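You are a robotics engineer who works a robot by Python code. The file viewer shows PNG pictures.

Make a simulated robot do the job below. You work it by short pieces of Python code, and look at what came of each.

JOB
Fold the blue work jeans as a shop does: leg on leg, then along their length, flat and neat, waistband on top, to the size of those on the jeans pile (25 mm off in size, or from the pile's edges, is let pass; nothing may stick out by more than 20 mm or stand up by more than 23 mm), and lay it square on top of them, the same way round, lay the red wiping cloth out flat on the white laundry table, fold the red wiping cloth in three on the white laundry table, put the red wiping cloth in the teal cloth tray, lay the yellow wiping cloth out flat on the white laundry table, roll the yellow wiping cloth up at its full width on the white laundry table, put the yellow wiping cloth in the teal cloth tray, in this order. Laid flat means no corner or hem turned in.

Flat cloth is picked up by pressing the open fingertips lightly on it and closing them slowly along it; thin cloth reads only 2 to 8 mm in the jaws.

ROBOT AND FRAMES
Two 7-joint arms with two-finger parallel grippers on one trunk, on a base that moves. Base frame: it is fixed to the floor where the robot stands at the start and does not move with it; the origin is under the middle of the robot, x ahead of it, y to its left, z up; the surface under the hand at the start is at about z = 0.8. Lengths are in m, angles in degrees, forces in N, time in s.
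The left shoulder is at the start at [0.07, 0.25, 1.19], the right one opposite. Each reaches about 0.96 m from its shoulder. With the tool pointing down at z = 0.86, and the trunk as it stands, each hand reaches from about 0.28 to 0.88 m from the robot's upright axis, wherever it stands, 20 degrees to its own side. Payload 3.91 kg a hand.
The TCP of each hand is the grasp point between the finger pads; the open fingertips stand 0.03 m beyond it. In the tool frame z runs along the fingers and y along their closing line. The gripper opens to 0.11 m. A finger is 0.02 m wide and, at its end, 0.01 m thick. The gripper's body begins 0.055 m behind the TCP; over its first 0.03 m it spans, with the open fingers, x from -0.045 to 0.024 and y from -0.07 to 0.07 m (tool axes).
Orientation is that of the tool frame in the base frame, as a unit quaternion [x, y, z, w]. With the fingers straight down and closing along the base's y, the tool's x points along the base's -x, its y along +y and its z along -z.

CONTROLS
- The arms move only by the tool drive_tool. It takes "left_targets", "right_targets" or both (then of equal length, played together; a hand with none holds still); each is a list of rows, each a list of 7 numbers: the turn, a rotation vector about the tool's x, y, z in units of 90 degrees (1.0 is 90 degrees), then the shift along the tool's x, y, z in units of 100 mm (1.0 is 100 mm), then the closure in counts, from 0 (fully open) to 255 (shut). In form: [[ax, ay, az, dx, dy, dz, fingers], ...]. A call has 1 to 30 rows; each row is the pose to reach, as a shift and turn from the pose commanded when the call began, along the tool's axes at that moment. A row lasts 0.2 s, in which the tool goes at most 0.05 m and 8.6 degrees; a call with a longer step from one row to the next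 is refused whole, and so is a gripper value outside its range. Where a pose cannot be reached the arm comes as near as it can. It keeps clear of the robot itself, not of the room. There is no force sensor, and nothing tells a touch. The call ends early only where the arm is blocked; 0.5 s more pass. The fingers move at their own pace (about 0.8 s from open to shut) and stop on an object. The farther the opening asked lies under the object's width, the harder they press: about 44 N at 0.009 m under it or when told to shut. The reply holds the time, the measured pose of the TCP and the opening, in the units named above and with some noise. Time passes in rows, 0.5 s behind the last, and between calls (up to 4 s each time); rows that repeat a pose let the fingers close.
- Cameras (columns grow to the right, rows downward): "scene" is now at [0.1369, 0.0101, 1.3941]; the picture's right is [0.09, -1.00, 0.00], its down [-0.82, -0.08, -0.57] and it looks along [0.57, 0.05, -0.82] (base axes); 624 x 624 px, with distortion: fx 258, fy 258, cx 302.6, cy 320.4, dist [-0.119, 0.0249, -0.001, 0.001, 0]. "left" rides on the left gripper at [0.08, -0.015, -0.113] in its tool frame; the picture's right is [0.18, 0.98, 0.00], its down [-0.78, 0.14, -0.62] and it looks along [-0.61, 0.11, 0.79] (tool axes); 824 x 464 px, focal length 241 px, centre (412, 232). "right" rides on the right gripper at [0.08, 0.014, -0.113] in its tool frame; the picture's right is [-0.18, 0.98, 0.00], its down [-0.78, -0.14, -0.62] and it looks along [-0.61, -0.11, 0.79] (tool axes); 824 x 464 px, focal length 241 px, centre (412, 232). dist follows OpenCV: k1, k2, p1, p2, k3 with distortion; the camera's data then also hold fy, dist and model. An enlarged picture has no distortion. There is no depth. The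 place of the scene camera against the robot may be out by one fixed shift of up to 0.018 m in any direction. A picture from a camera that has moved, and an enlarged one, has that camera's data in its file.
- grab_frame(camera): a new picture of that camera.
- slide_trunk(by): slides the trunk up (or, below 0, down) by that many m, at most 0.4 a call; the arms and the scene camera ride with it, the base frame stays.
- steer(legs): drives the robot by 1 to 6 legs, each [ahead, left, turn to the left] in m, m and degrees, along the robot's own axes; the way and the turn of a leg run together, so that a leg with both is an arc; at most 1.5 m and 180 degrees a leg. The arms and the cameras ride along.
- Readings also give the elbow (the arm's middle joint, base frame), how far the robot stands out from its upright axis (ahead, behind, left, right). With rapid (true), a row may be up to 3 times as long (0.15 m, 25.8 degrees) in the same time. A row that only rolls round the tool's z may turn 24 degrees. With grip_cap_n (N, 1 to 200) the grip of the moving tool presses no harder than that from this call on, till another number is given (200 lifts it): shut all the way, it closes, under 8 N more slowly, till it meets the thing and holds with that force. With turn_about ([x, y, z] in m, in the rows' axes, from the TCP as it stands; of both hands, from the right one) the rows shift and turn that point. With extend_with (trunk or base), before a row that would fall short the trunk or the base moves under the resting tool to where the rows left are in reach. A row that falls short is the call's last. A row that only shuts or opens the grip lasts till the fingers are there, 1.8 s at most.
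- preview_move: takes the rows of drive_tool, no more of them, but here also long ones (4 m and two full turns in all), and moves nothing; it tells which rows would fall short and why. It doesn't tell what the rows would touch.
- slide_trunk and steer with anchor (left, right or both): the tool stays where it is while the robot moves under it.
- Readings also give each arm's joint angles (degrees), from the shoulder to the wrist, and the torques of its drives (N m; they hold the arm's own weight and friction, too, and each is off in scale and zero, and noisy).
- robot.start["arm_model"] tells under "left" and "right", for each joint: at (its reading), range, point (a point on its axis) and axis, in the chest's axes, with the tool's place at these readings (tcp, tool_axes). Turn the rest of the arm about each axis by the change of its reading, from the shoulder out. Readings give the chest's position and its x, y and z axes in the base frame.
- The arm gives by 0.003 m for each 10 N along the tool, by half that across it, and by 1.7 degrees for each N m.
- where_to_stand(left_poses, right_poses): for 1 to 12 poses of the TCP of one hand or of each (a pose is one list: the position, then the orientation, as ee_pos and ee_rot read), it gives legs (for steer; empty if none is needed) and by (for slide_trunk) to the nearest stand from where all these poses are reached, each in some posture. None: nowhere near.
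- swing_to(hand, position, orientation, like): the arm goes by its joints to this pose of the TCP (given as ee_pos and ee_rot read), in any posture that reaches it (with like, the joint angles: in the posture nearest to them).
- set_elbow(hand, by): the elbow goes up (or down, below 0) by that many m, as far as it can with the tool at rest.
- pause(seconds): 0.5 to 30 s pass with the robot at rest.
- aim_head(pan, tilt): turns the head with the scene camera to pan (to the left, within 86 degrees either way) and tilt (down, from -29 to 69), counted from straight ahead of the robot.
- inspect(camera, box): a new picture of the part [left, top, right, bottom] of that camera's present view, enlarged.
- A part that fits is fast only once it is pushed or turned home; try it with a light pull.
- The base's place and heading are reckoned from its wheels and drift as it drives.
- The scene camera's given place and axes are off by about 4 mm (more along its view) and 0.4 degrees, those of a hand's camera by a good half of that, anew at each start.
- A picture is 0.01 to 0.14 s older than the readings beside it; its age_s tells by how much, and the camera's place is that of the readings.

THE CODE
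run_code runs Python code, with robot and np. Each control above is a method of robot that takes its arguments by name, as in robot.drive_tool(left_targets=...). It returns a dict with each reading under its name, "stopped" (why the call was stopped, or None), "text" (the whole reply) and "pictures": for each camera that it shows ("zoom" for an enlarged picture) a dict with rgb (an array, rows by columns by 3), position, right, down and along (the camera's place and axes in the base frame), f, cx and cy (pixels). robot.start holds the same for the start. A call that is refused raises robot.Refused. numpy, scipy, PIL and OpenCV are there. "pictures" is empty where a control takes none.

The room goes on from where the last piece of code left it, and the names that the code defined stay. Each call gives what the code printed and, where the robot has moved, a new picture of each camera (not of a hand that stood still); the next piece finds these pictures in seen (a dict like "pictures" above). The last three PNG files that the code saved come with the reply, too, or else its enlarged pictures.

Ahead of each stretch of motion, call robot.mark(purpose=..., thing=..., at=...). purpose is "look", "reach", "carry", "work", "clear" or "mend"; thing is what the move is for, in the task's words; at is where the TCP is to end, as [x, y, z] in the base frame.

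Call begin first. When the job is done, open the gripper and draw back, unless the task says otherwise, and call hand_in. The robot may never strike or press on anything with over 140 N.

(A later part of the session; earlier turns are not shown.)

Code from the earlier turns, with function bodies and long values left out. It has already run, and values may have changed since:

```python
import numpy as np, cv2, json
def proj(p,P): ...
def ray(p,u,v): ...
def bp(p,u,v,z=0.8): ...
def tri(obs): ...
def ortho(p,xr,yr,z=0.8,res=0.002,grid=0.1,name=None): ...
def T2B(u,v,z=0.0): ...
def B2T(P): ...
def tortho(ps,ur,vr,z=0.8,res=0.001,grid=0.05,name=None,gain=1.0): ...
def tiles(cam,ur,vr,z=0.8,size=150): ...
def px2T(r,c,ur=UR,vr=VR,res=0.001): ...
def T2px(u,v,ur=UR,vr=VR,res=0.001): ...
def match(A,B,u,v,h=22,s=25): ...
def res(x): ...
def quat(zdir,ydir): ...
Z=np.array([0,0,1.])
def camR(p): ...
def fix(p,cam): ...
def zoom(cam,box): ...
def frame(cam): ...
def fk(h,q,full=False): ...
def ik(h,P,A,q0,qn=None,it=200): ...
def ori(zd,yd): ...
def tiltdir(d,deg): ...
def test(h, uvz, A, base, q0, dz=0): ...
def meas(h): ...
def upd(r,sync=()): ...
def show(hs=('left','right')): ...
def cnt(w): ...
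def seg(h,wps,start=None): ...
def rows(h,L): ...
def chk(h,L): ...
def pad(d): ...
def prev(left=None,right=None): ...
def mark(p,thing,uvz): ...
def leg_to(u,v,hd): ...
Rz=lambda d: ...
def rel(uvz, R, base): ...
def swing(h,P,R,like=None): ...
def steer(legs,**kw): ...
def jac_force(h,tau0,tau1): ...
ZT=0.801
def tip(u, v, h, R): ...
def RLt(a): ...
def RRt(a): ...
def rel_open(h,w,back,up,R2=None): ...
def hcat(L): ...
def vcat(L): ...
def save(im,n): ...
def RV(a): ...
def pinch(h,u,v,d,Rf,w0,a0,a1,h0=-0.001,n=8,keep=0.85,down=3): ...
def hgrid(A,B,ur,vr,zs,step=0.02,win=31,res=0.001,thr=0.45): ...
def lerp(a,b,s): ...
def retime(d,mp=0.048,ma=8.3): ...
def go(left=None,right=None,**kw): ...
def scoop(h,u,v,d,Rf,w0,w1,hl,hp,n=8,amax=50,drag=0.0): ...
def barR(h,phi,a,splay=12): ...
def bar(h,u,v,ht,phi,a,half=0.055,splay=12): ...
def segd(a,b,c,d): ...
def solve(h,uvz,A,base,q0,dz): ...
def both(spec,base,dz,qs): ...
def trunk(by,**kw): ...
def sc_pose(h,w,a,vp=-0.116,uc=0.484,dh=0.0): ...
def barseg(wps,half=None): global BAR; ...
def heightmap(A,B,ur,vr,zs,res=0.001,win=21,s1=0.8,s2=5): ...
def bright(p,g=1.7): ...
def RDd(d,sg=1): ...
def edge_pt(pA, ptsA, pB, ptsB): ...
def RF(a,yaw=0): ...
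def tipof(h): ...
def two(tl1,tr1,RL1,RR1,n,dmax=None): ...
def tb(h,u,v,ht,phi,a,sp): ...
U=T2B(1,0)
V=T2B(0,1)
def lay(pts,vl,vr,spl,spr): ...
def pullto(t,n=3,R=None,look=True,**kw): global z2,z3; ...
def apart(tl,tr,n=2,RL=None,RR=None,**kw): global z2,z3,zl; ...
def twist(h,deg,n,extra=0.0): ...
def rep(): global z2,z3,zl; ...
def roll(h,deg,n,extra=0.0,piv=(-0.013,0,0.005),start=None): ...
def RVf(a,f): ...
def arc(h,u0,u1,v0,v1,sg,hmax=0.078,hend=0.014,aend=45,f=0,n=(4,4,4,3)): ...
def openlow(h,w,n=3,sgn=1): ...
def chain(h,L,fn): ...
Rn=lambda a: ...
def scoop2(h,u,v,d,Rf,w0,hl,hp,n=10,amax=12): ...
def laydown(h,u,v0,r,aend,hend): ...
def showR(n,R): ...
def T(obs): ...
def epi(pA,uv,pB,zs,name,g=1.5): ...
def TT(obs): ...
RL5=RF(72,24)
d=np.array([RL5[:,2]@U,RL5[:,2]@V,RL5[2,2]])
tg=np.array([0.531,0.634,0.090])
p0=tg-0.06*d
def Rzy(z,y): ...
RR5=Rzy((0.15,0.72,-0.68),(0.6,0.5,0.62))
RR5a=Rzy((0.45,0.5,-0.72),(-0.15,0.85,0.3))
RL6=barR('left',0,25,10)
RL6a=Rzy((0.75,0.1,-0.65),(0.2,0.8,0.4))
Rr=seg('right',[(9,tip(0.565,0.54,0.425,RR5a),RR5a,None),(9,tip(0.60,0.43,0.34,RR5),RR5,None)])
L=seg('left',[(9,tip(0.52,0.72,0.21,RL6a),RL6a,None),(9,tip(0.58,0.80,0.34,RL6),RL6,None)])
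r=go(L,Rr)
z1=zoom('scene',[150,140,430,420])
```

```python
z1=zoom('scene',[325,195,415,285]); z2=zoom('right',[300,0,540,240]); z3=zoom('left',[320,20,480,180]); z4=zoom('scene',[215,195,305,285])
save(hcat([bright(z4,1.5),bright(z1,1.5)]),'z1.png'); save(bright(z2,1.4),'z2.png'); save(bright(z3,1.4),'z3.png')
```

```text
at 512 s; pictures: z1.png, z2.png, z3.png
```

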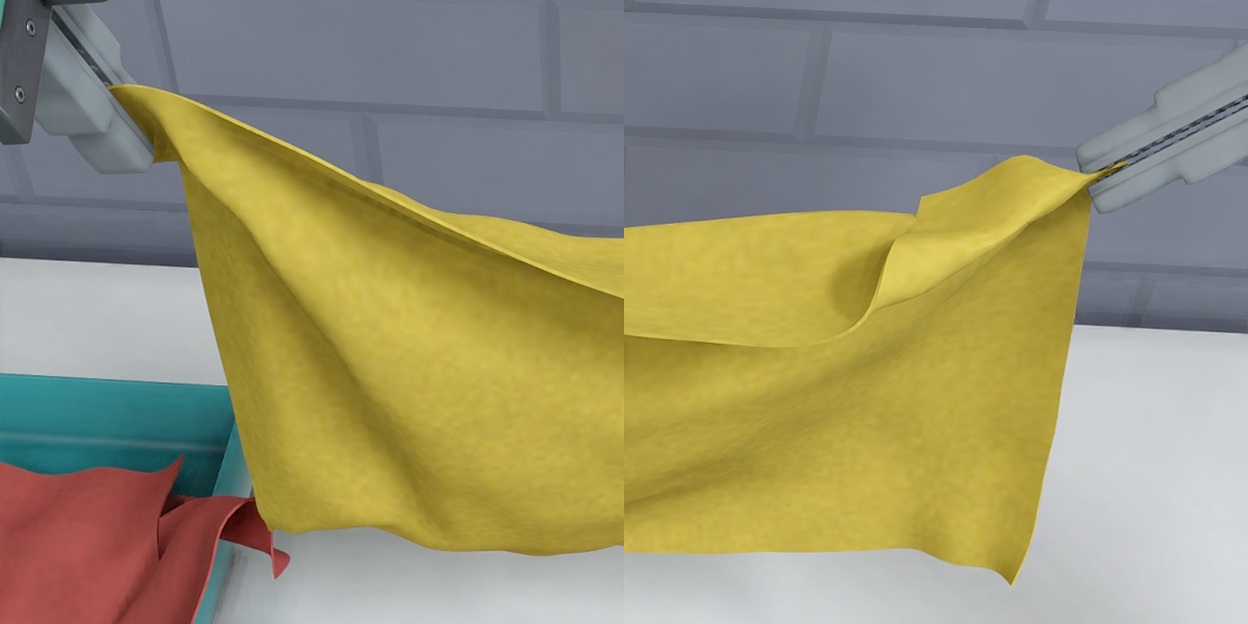

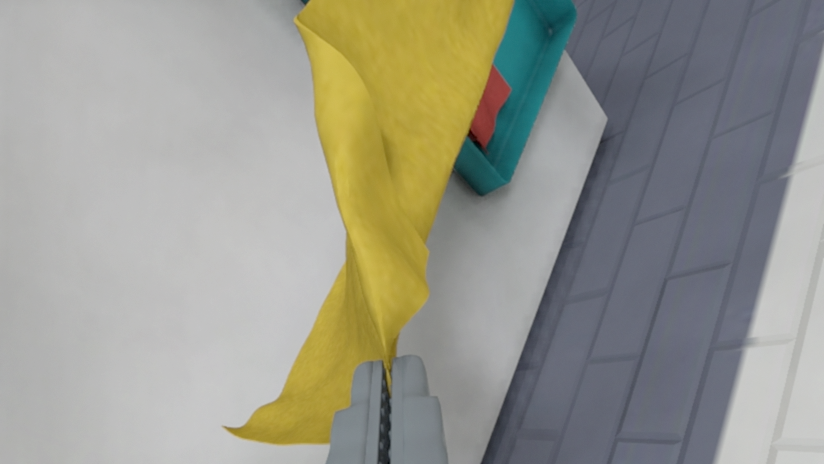

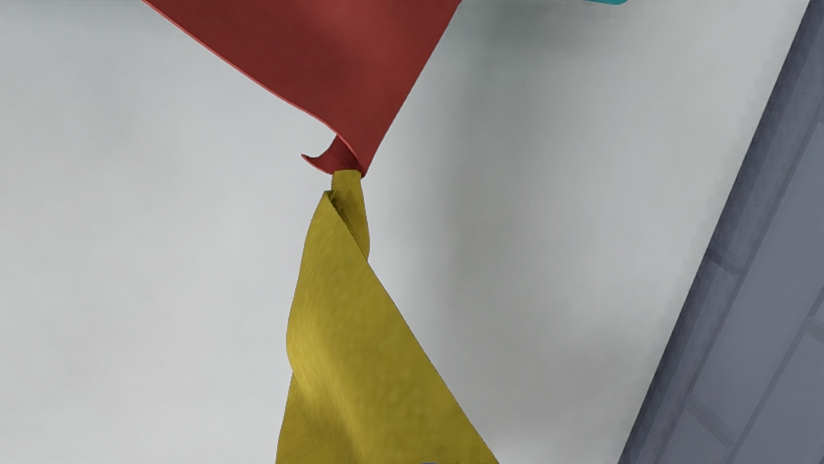

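```python
print('A',TT([(z1,1012-624,584),(z2,222,426)]))
print('C',TT([(z1,921-624,197),(z2,429,250)]))
z5=zoom('scene',[232,252,272,292]); z6=zoom('left',[350,55,410,115])
save(bright(z5,1.5),'z1.png'); save(bright(z6,1.5),'z2.png')
```

```text
A (array([0.5963, 0.4056, 0.1491]), np.float64(0.0017))
C (array([0.5925, 0.4832, 0.3336]), np.float64(0.0008))
at 512 s; pictures: z1.png, z2.png
```

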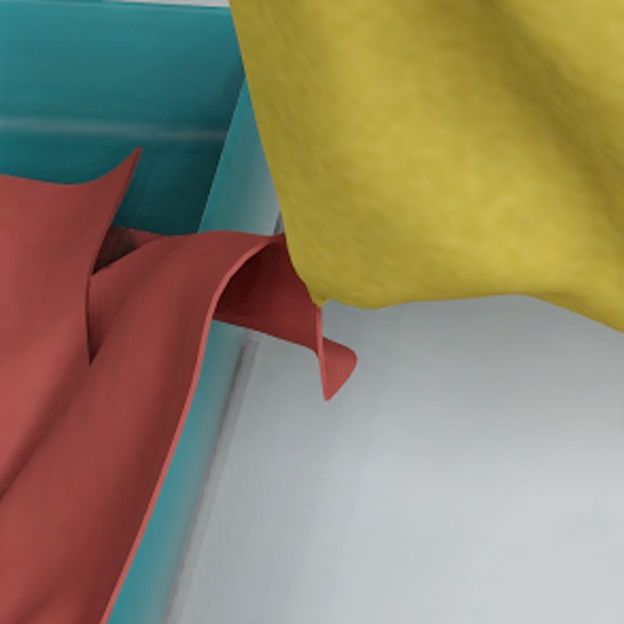

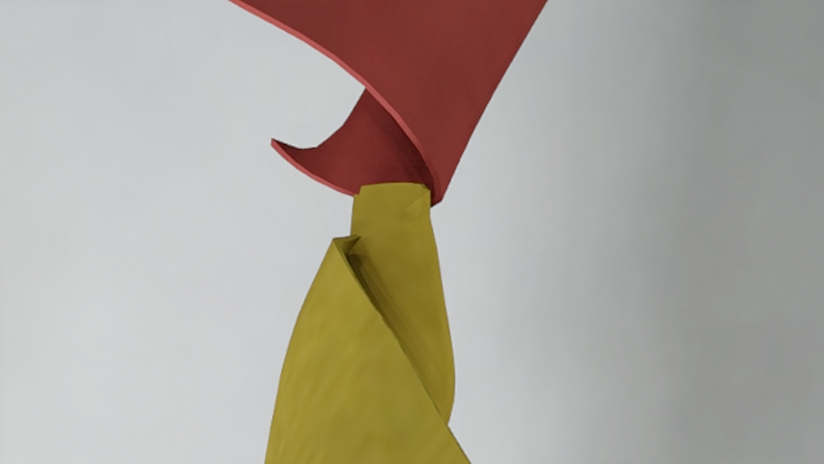

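```python
print('Q1',TT([(z5,318,303),(z6,358,190)]))
print('Q2',TT([(z5,285,237),(z6,432,195)]))
print('redc',TT([(z5,327,400),(z6,272,141)]))
print('kink',TT([(z5,372,308),(z6,335,238)]))
print(tipof('left'),tipof('right'))
S=frame('scene')
im=tiles('scene',(0.3,1.0),(0.2,1.2),ZT,150)
save(tortho(im,(0.3,1.0),(0.2,1.2),ZT,0.001,0.05,None,1.3),'o.png')
```

```text
Q1 (array([0.6242, 0.7939, 0.1131]), np.float64(0.0001))
Q2 (array([0.6305, 0.7995, 0.1283]), np.float64(0.0013))
redc (array([0.6159, 0.7935, 0.0903]), np.float64(0.0003))
kink (array([0.6237, 0.7835, 0.1104]), np.float64(0.0027))
[0.58  0.8   1.141] [0.6   0.43  1.141]
at 512 s; pictures: o.png
```

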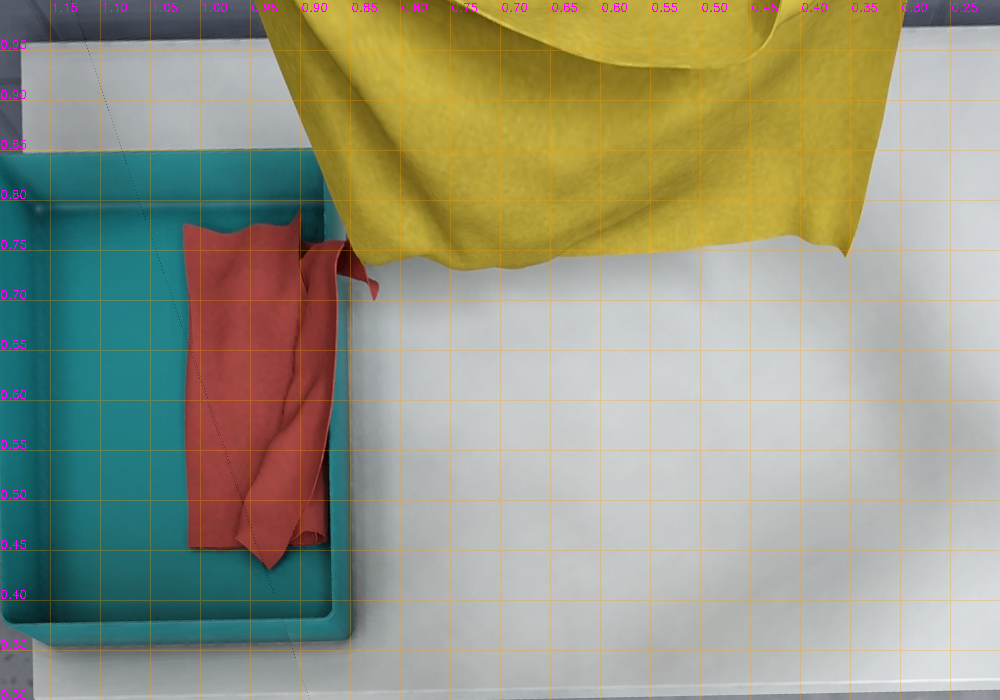

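```python
RLa=barR('left',0,32,10); RLb=barR('left',0,40,10); RLc=barR('left',0,48,10)
RRa=Rzy((0.3,0.68,-0.67),(0.55,0.45,0.7)); RRb=Rzy((0.15,0.7,-0.7),(0.3,0.65,0.7)); RRc=Rzy((0.08,0.72,-0.69),(0.1,0.69,0.72))
L=seg('left',[(4,tip(0.68,0.79,0.305,RLa),RLa,None),(3,tip(0.74,0.778,0.24,RLa),RLa,None),(3,tip(0.68,0.775,0.19,RLa),RLa,None),(4,tip(0.595,0.775,0.13,RLb),RLb,None),(4,tip(0.51,0.775,0.07,RLc),RLc,None)])
Rr=seg('right',[(4,tip(0.69,0.405,0.28,RRa),RRa,None),(3,tip(0.745,0.39,0.205,RRa),RRa,None),(3,tip(0.685,0.387,0.16,RRa),RRa,None),(4,tip(0.61,0.387,0.115,RRb),RRb,None),(4,tip(0.54,0.387,0.07,RRc),RRc,None)])
r=prev(L,Rr)
```

```text
{'left': (np.float64(0.0344), np.float64(2.0)), 'right': (np.float64(0.0359), np.float64(5.0))} 18
every row is in reach
at 512 s; pictures: scene
```

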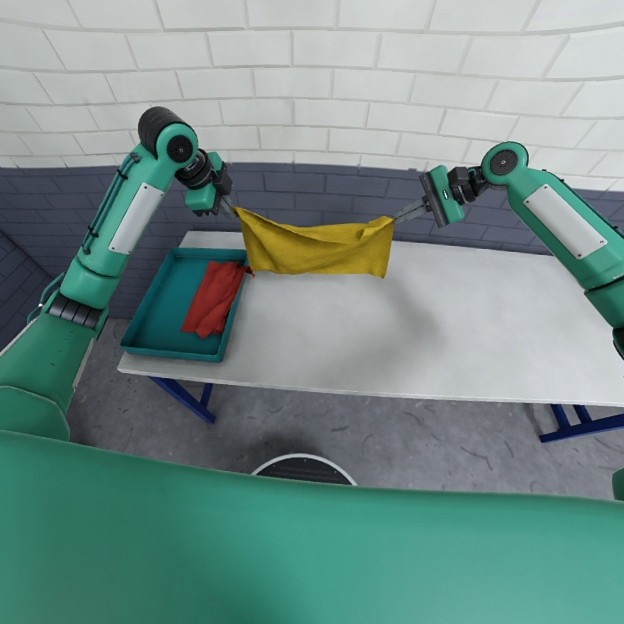

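```python
mark('work','yellow wiping cloth',tip(0.51,0.775,0.07,RLc))
r=go(L,Rr)
z1=zoom('scene',[190,210,410,430]); save(bright(z1,1.4),'z1.png')
```

```text
t 515.9 stopped None base [-0.0161, 0.5857, -5.8] chest z 1.2774
left uvz [0.4886 0.7786 0.8896] err mm [ 0.6 -1.6 -1.2] rot err 0.4 w 0.0017 q [17.3, 41.2, -43.8, 116.6, 9.8, -58.5, -37.8] tau [13.51, 10.21, 6.68, 7.05, -0.65, 0.49, -0.04]
right uvz [0.5384 0.3649 0.8918] err mm [ 0.8 -0.5  0.1] rot err 0.5 w 0.0021 q [45.3, 48.2, -61.0, 86.0, 105.0, -56.1, 24.1] tau [20.67, 10.04, 8.71, 2.79, 0.14, 0.01, -0.21]
at 516 s; pictures: scene, right, left, z1.png
```

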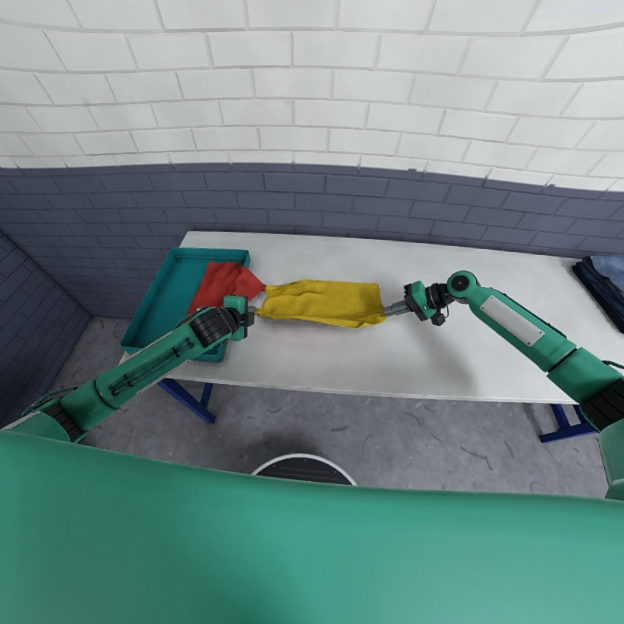

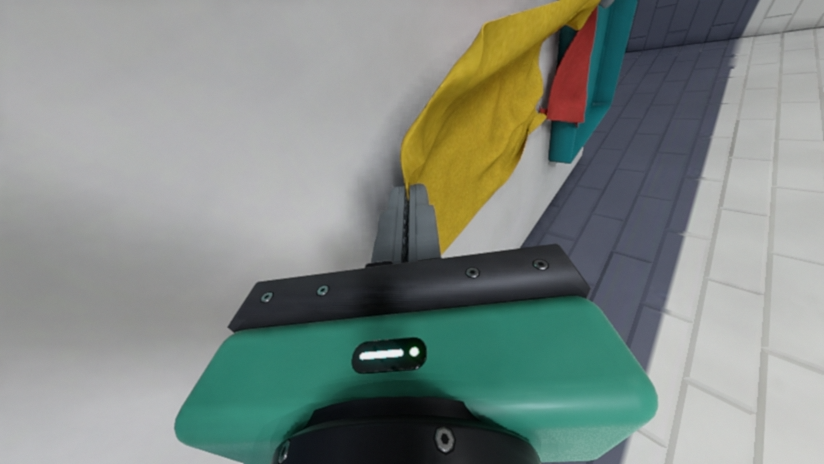

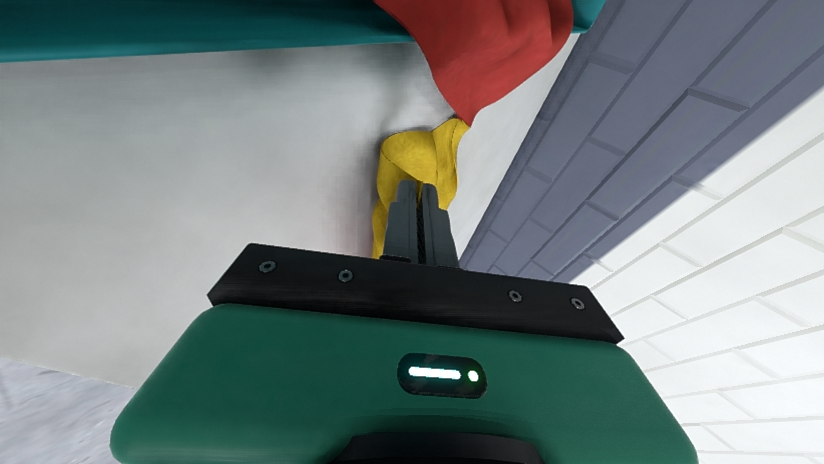

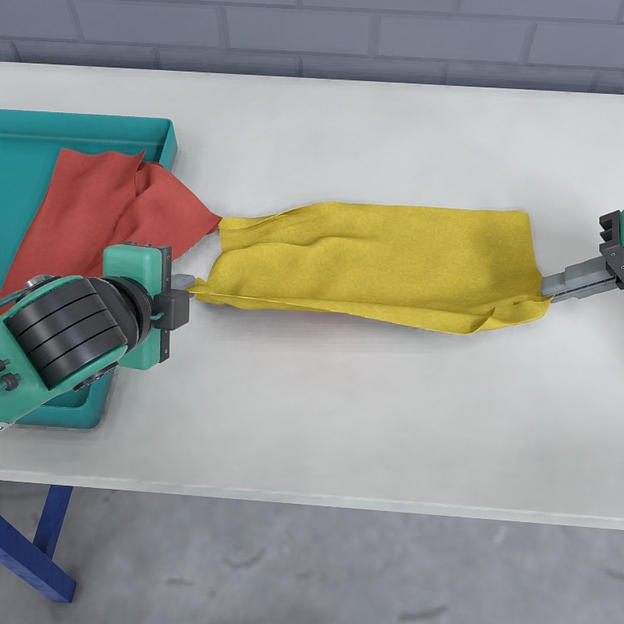

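```python
im=tiles('scene',(0.35,0.85),(0.3,1.05),ZT,90)
save(tortho(im,(0.35,0.85),(0.3,1.05),ZT+0.003,0.0007,0.05,None,1.4),'o.png')
z3=zoom('left',[350,70,510,230]); z2=zoom('right',[380,0,620,240])
save(bright(z3,1.4),'z3.png'); save(bright(z2,1.4),'z2.png')
```

```text
at 516 s; pictures: o.png, z3.png, z2.png
```

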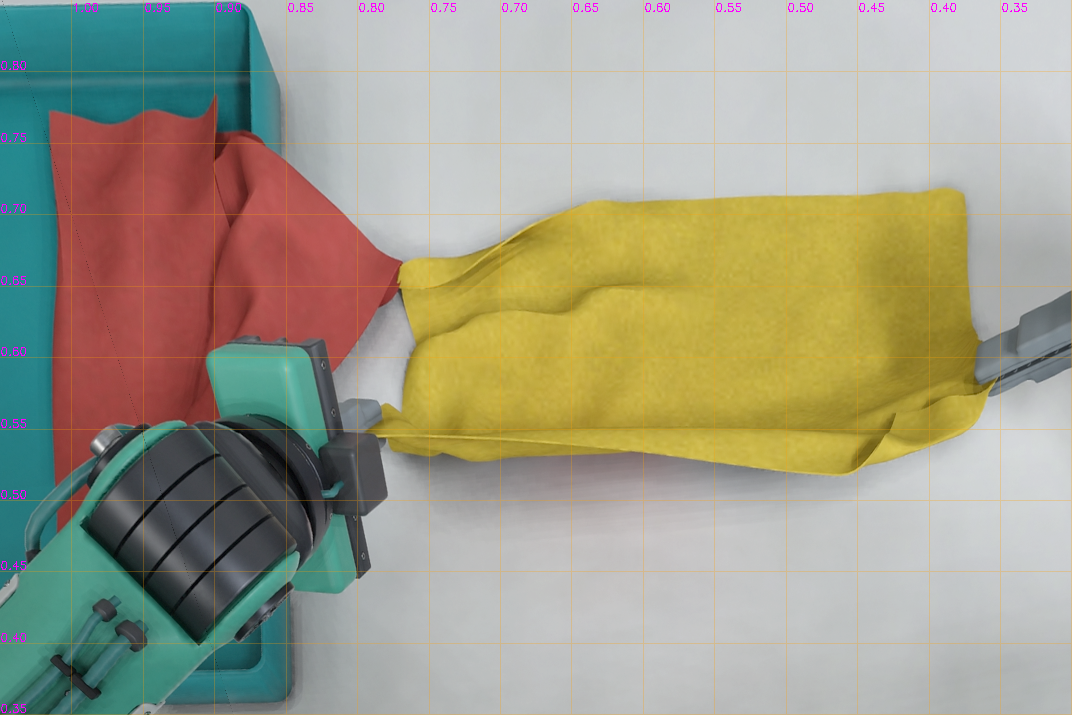

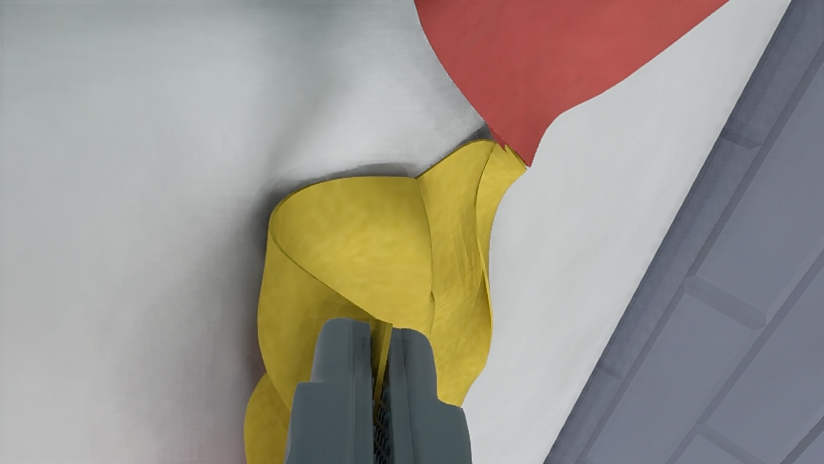

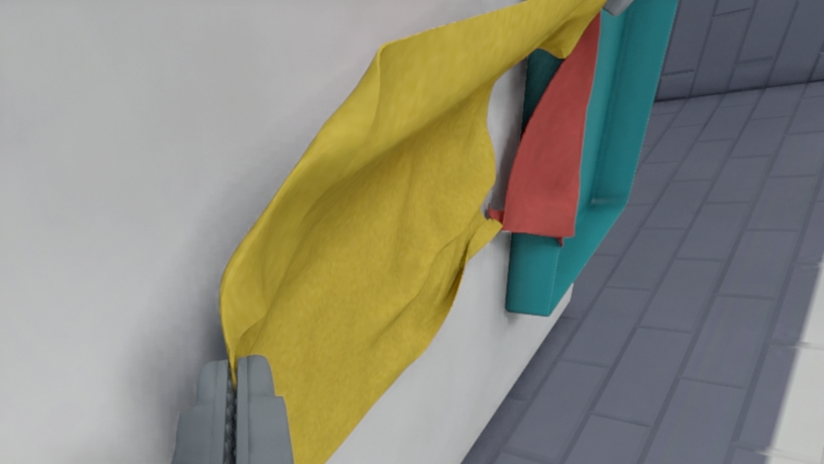

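```python
RRd=Rzy((0.0,0.72,-0.69),(0.0,0.69,0.72))
L=seg('left',[(4,tip(0.44,0.772,0.045,RLc),RLc,None),(2,tip(0.432,0.772,0.022,RLc),RLc,None)])
Rr=seg('right',[(4,tip(0.478,0.385,0.048,RRd),RRd,None),(2,tip(0.472,0.385,0.025,RRd),RRd,None)])
r=prev(L,Rr)
if 'every row' in r['text']:
    mark('work','yellow wiping cloth',tip(0.432,0.772,0.022,RLc))
    r=go(L,Rr)
    im=tiles('scene',(0.35,0.85),(0.3,1.05),ZT,90)
    save(tortho(im,(0.35,0.85),(0.3,1.05),ZT+0.003,0.0007,0.05,None,1.4),'o.png')
```

```text
{'left': (np.float64(0.025), np.float64(0.0)), 'right': (np.float64(0.0215), np.float64(1.8))} 6
every row is in reach
t 517.6 stopped None base [-0.0161, 0.5857, -5.8] chest z 1.2774
left uvz [0.4099 0.7761 0.8411] err mm [-0.2 -1.1 -1.7] rot err 0.3 w 0.0017 q [5.0, 42.9, -44.6, 120.8, -2.4, -54.7, -31.6] tau [9.57, 10.88, 5.02, 8.12, -0.71, 0.42, -0.05]
right uvz [0.4696 0.3631 0.8473] err mm [-2.4 -0.2  0.5] rot err 0.2 w 0.0021 q [38.9, 51.7, -62.6, 91.1, 105.6, -54.2, 15.7] tau [16.49, 10.96, 8.9, 2.74, 0.15, -0.15, -0.22]
at 518 s; pictures: scene, right, left, o.png
```

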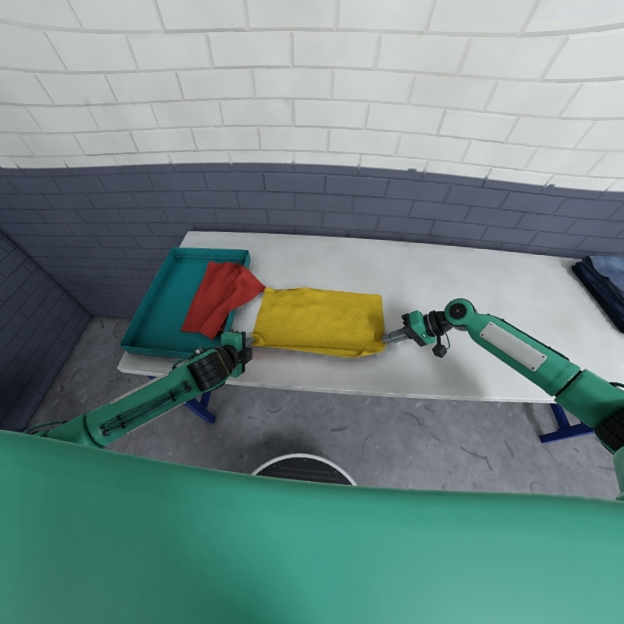

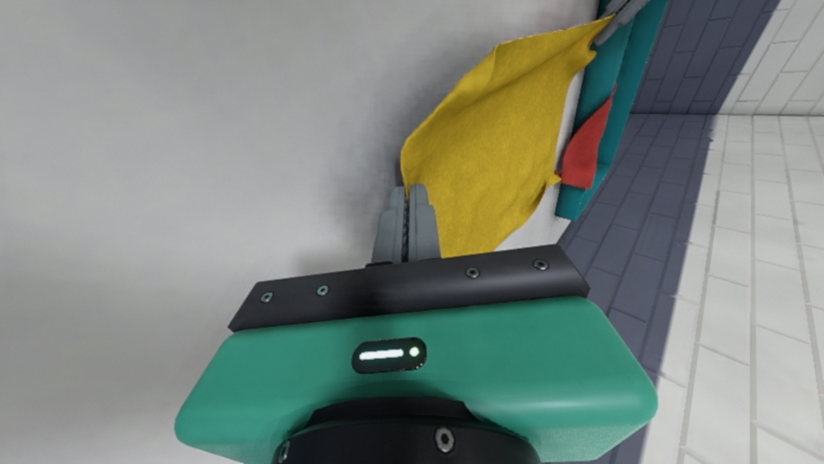

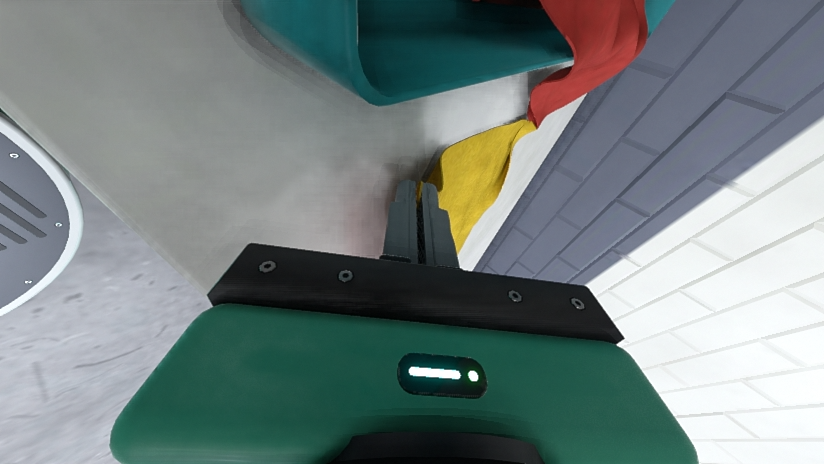

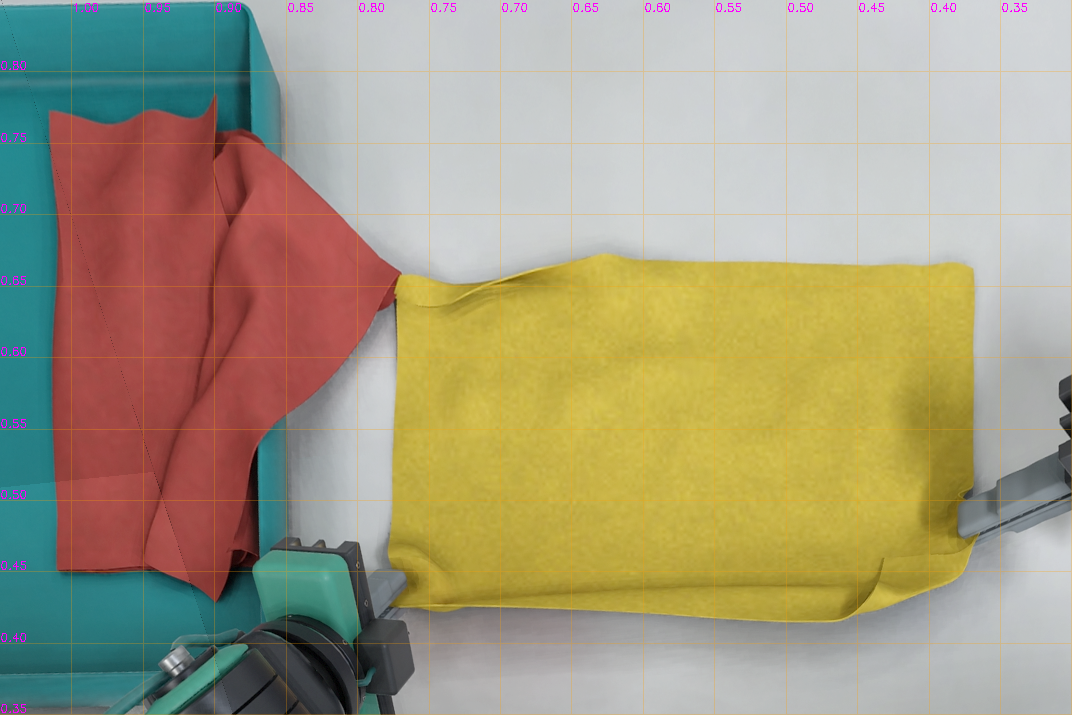

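```python
a=zoom('scene',[255,265,325,335]); b=zoom('scene',[335,270,405,340])
save(hcat([bright(a,1.4),bright(b,1.4)]),'z1.png')
z2=zoom('right',[390,20,630,260]); save(bright(z2,1.4),'z2.png')
z3=zoom('left',[440,90,560,210]); save(bright(z3,1.5),'z3.png')
```

```text
at 518 s; pictures: z1.png, z2.png, z3.png
```

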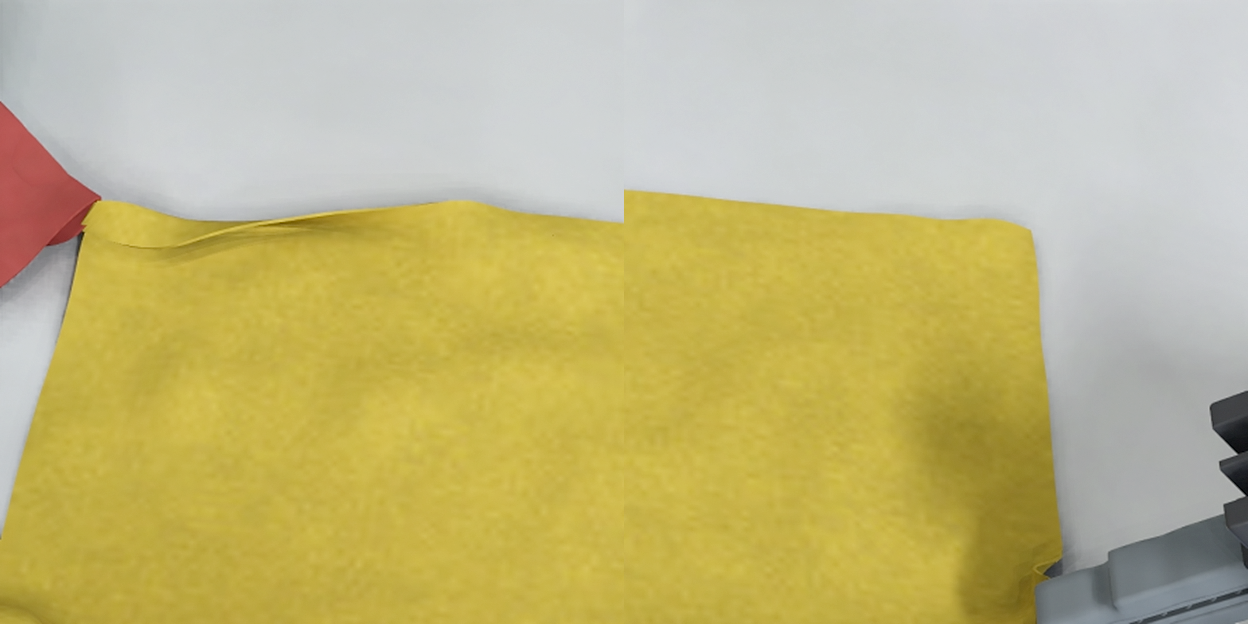

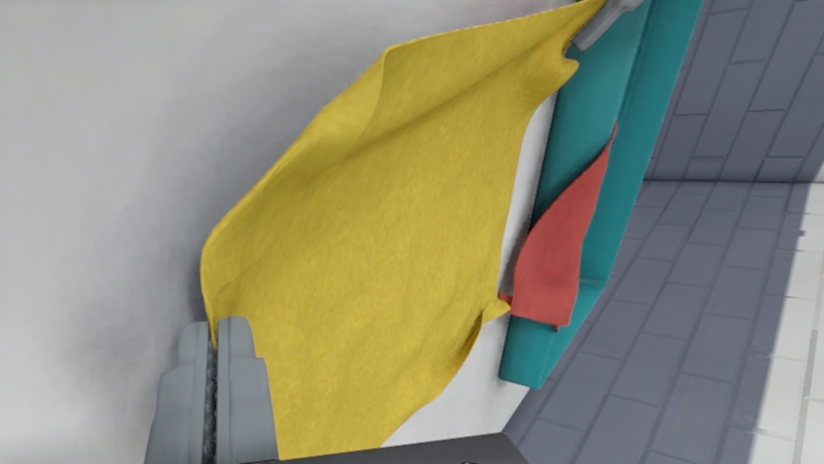

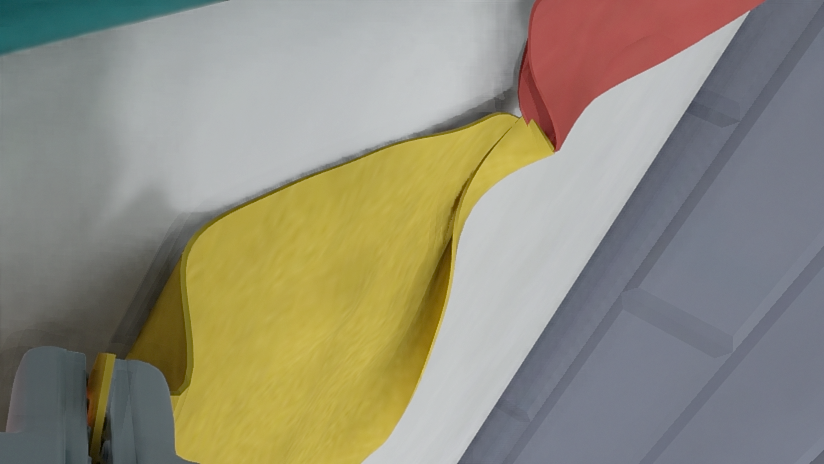

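```python
L=seg('left',[(1,tip(0.429,0.772,0.0125,RLc),RLc,None)])
L=chain('left',L,lambda: openlow('left',0.02,3,1))
Rr=seg('right',[(1,tip(0.470,0.383,0.0125,RRd),RRd,None)])
Rr=chain('right',Rr,lambda: openlow('right',0.02,3,1))
for P,R,w in L: print(np.round(B2T(P),4),w)
for P,R,w in Rr: print(np.round(B2T(P),4),w)
```

```text
[0.407  0.7772 0.8333] 0.0
[0.4091 0.7772 0.8355] 0.006666666666666667
[0.4111 0.7772 0.8377] 0.013333333333333334
[0.4131 0.7772 0.84  ] 0.02
[0.47   0.3613 0.8343] 0.0
[0.47   0.3634 0.8364] 0.006666666666666667
[0.47   0.3655 0.8386] 0.013333333333333334
[0.47   0.3676 0.8408] 0.02
at 518 s; pictures: none, as the robot has not moved
```

```python
RLe=barR('left',0,30,10)
L=chain('left',L,lambda: seg('left',[(2,tip(0.395,0.774,0.028,RLc),RLc,None),(2,tip(0.385,0.772,0.07,RLc),RLc,None),(4,tip(0.47,0.75,0.12,RLe),RLe,0.0)]))
RRe=RV(30)
Rr=chain('right',Rr,lambda: seg('right',[(2,tip(0.470,0.350,0.028,RRd),RRd,None),(2,tip(0.475,0.335,0.06,RRd),RRd,None),(4,tip(0.49,0.38,0.10,RRe),RRe,0.0)]))
r=prev(L,Rr)
if 'every row' in r['text']:
    mark('clear','yellow wiping cloth',tip(0.47,0.75,0.12,RLe))
    r=go(L,Rr)
    im=tiles('scene',(0.35,0.85),(0.3,1.05),ZT,90)
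    save(tortho(im,(0.35,0.85),(0.3,1.05),ZT+0.003,0.0007,0.05,None,1.4),'o.png')
```

```text
{'left': (np.float64(0.0402), np.float64(4.5)), 'right': (np.float64(0.0251), np.float64(4.1))} 12
every row is in reach
t 521.7 stopped None base [-0.0161, 0.5857, -5.8] chest z 1.2777
left uvz [0.4551 0.7543 0.9465] err mm [-0.2 -0.9 -0.1] rot err 0.2 w 0.0 q [25.8, 37.9, -41.6, 122.6, 30.5, -84.0, -40.1] tau [13.9, 8.16, 6.44, 5.98, -0.54, 0.55, 0.12]
right uvz [0.4902 0.3646 0.9269] err mm [ 0.2 -0.4 -0.1] rot err 0.4 w 0.0 q [52.4, 52.1, -66.8, 99.4, 89.9, -66.1, 38.4] tau [18.62, 7.5, 8.96, 1.69, 0.1, 0.05, -0.28]
at 522 s; pictures: scene, right, left, o.png
```

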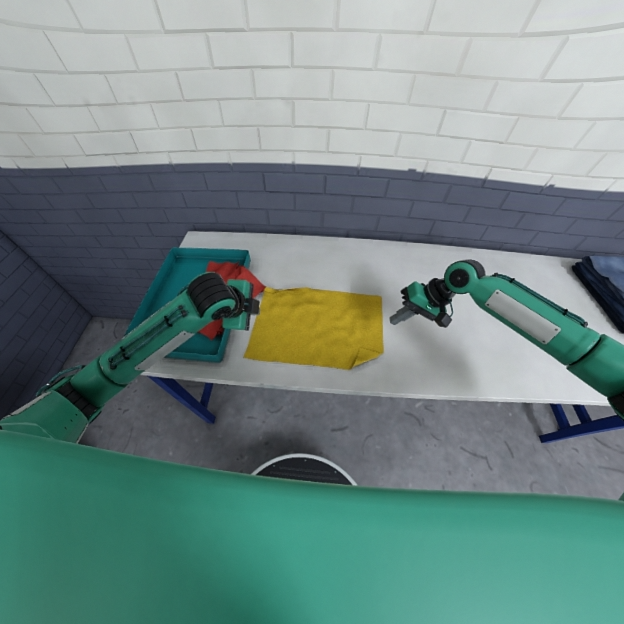

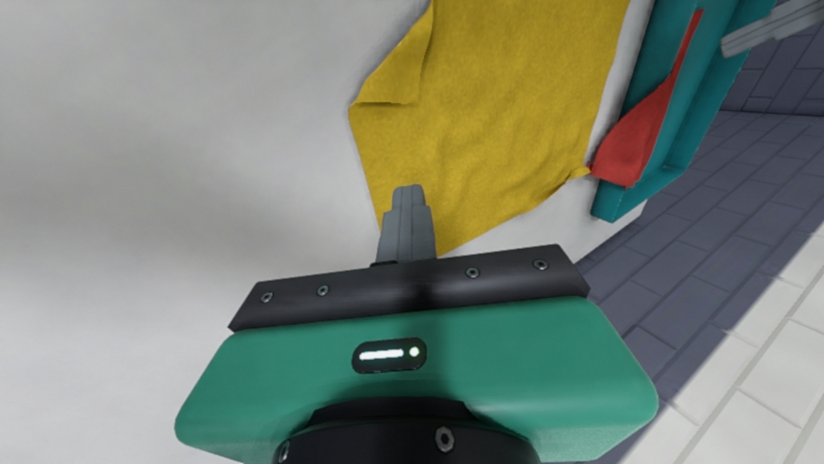

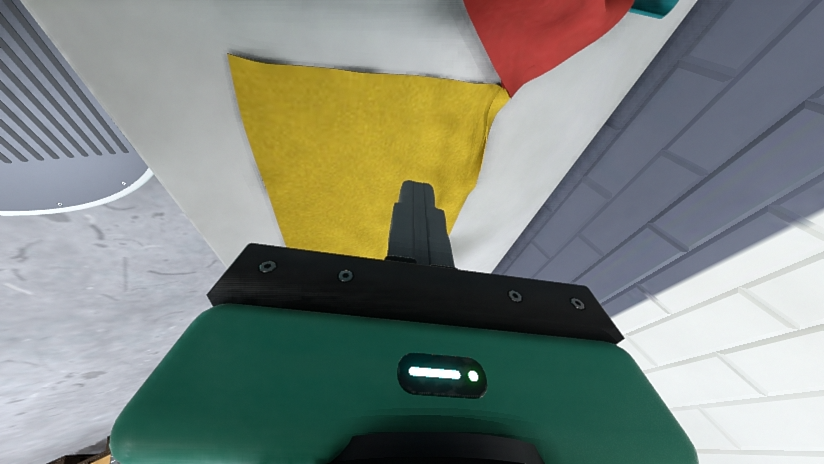

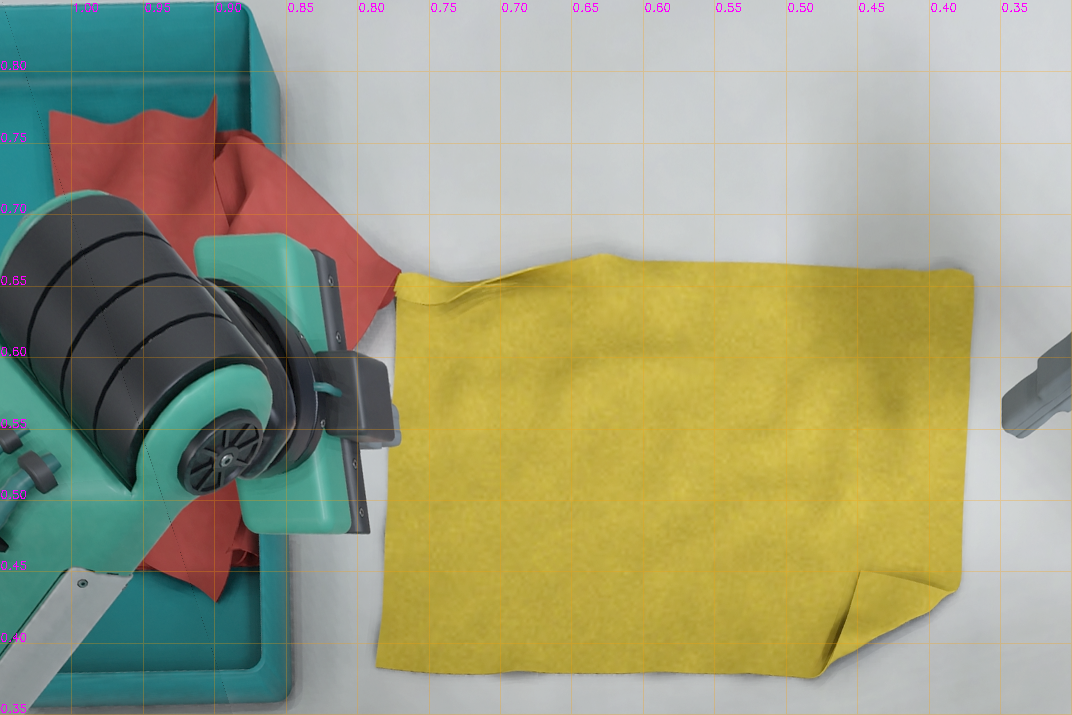

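```python
a=zoom('scene',[338,328,398,388]); b=zoom('right',[335,0,465,130])
save(hcat([bright(a,1.4)]),'z1.png'); save(bright(b,1.4),'z2.png')
c=zoom('left',[440,70,560,190]); d=zoom('scene',[255,265,325,335]); save(bright(c,1.4),'z3.png')
```

```text
at 522 s; pictures: z1.png, z2.png, z3.png
```

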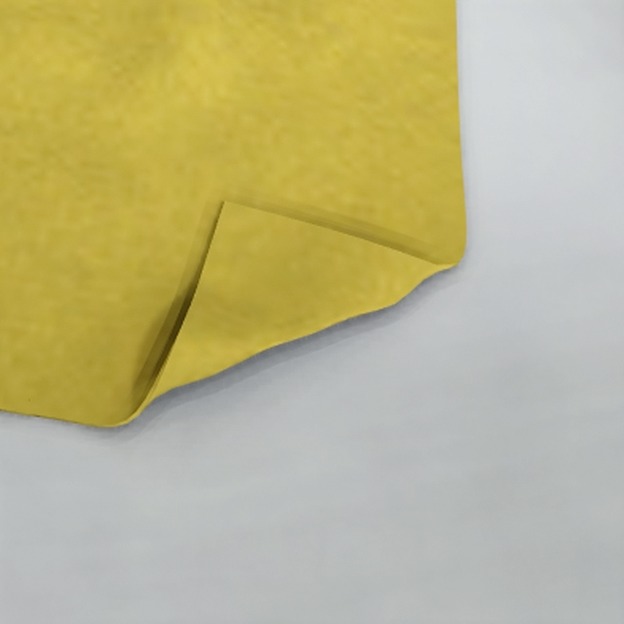

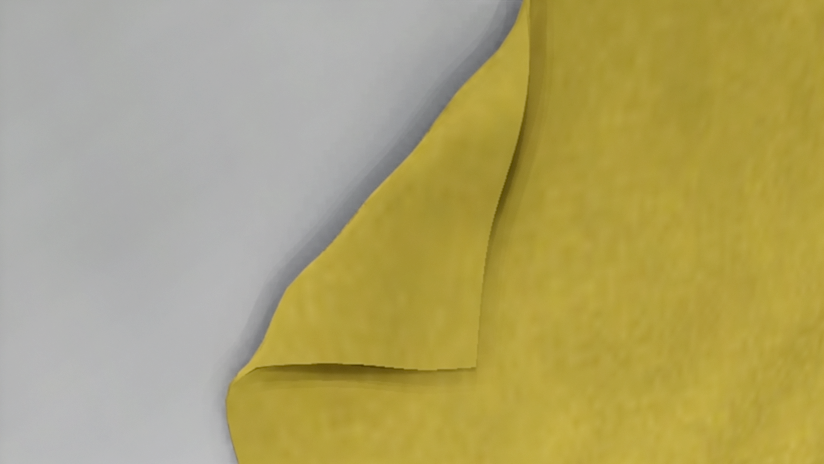

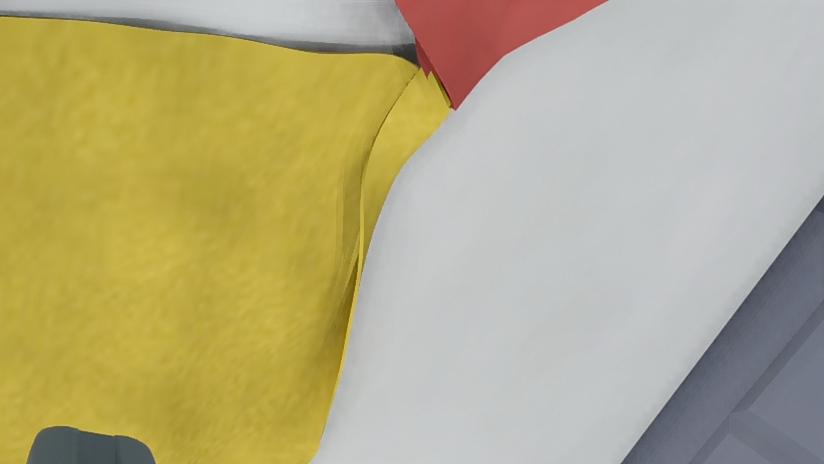

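```python
print('C',TT([(a,224,201),(b,476,367)]))
print('foldR',TT([(a,456,265),(b,232,383)]))
print('kink',TT([(a,398,303),(b,287,289)]))
eCA=[(476,367),(420,369),(380,366),(330,363),(290,365),(255,367),(232,383)]
for p in [(280,217),(340,235),(400,252),(435,263)]: print('CA',edge_pt(a,[p],b,eCA))
eCB=[(476,367),(483,300),(490,235),(505,175),(522,115),(528,60),(527,0)]
for p in [(212,240),(198,285),(183,330),(165,370),(145,402)]: print('CB',edge_pt(a,[p],b,eCB))
save(bright(d,1.4),'z1.png')
```

```text
C (array([0.4541, 0.4478, 0.0006]), np.float64(0.0015))
foldR (array([ 0.4412,  0.3805, -0.0021]), np.float64(0.0018))
kink (array([0.4251, 0.3992, 0.0016]), np.float64(0.0018))
CA [(array([0.451, 0.43 , 0.797]), 0.0001)]
CA [(array([0.446, 0.413, 0.799]), 0.0001)]
CA [(array([0.442, 0.396, 0.799]), 0.0)]
CA [(array([0.444, 0.384, 0.791]), 0.0)]
CB [(array([0.436, 0.452, 0.807]), 0.0)]
CB [(array([0.419, 0.457, 0.811]), 0.0)]
CB [(array([0.401, 0.463, 0.818]), 0.0)]
CB [(array([0.39 , 0.468, 0.815]), 0.0)]
CB [(array([0.384, 0.473, 0.807]), 0.001)]
at 522 s; pictures: z1.png
```

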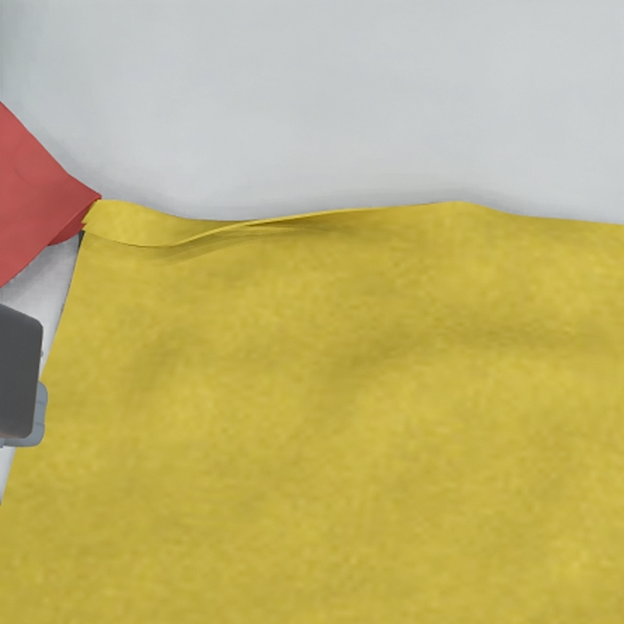

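```python
print('Y1',TT([(d,100,199),(c,455,110)]))
print('Q',TT([(d,85,232),(c,419,68)]))
eH=[(419,68),(395,100),(375,135),(362,180),(360,240),(355,290),(345,350),(333,410),(315,455)]
for p in [(110,241),(150,247),(190,240),(230,228),(280,219),(340,211),(420,203)]: print('hem',edge_pt(d,[p],c,eH))
def fing(P,R,w,sg):
    # tip midpoint such that the finger on side sg (of tool y) has its tip centre at P (u,v,h)
    y=np.array([R[:,1]@U,R[:,1]@V,R[2,1]])
    q=np.array(P)-sg*y*(w/2+0.005)
    return tip(q[0],q[1],q[2],R)
def lean(dd,a,xs):
    dd=np.array(dd,float); dd/=np.linalg.norm(dd); s,c_=np.sin(np.radians(a)),np.cos(np.radians(a))
    z=(dd[0]*s,dd[1]*s,-c_); y=np.array((dd[0]*c_,dd[1]*c_,s))*xs
    return Rzy(z,y)
Rp1=lean((-0.15,-1),28,-1); Rp2=lean((-0.6,-0.8),28,-1); showR('Rp1',Rp1); showR('Rp2',Rp2)
w=0.06
Rr=seg('right',[(8,fing((0.43,0.50,0.045),Rp1,w,1),Rp1,w),(3,fing((0.426,0.483,0.0078),Rp1,w,1),Rp1,w)])
r=prev(None,Rr)
```

```text
Y1 (array([0.6492, 0.7674, 0.0208]), np.float64(0.0043))
Q (array([0.644 , 0.7738, 0.0065]), np.float64(0.004))
hem [(array([0.553, 0.735, 0.905]), 0.0)]
hem [(array([0.554, 0.722, 0.904]), 0.001)]
hem [(array([0.567, 0.712, 0.894]), 0.0011)]
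hem [(array([0.582, 0.701, 0.884]), 0.0004)]
hem [(array([0.599, 0.687, 0.87 ]), 0.0005)]
hem [(array([0.621, 0.669, 0.853]), 0.0011)]
hem [(array([0.652, 0.643, 0.828]), 0.0025)]
Rp1 x [-0.99  0.15  0.  ] y [ 0.13  0.87 -0.47] z [-0.07 -0.46 -0.88]
Rp2 x [-0.8  0.6 -0. ] y [ 0.53  0.71 -0.47] z [-0.28 -0.38 -0.88]
{'right': (np.float64(0.0303), np.float64(7.3))} 11
every row is in reach
at 522 s; pictures: scene
```

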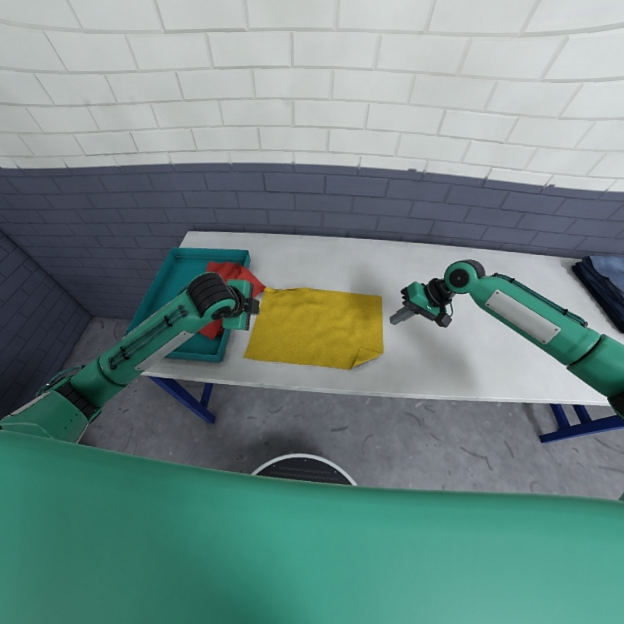

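```python
Rr=seg('right',[(8,fing((0.432,0.50,0.045),Rp1,w,1),Rp1,w),(3,fing((0.426,0.482,0.0068),Rp1,w,1),Rp1,w)])
Rr=chain('right',Rr,lambda: seg('right',[(4,fing((0.424,0.440,0.0068),Rp1,w,1),Rp1,w),(3,fing((0.412,0.410,0.0075),Rp2,w,1),Rp2,w),(3,fing((0.385,0.388,0.0085),Rp2,w,1),Rp2,w),(3,fing((0.355,0.365,0.012),Rp2,w,1),Rp2,w),(3,fing((0.36,0.36,0.09),Rp1,w,1),Rp1,w)]))
r=prev(None,Rr)
if 'every row' in r['text']:
    mark('work','yellow wiping cloth',fing((0.355,0.365,0.012),Rp2,w,1))
    r=go(None,Rr)
    im=tiles('scene',(0.3,0.8),(0.3,1.05),ZT,90)
    save(tortho(im,(0.3,0.8),(0.3,1.05),ZT+0.003,0.0007,0.05,None,1.4),'o.png')
```

```text
{'right': (np.float64(0.0377), np.float64(9.4))} 27
every row is in reach
t 527.8 stopped None base [-0.0161, 0.5857, -5.8] chest z 1.2771
right uvz [0.3581 0.3419 0.9334] err mm [ 0.6 -1.5 -0.5] rot err 0.1 w 0.0594 q [76.9, 42.0, -104.0, 119.6, 69.6, -103.3, 90.4] tau [18.68, 1.69, 7.53, 0.98, -0.24, -0.75, -0.11]
at 528 s; pictures: scene, right, o.png
```

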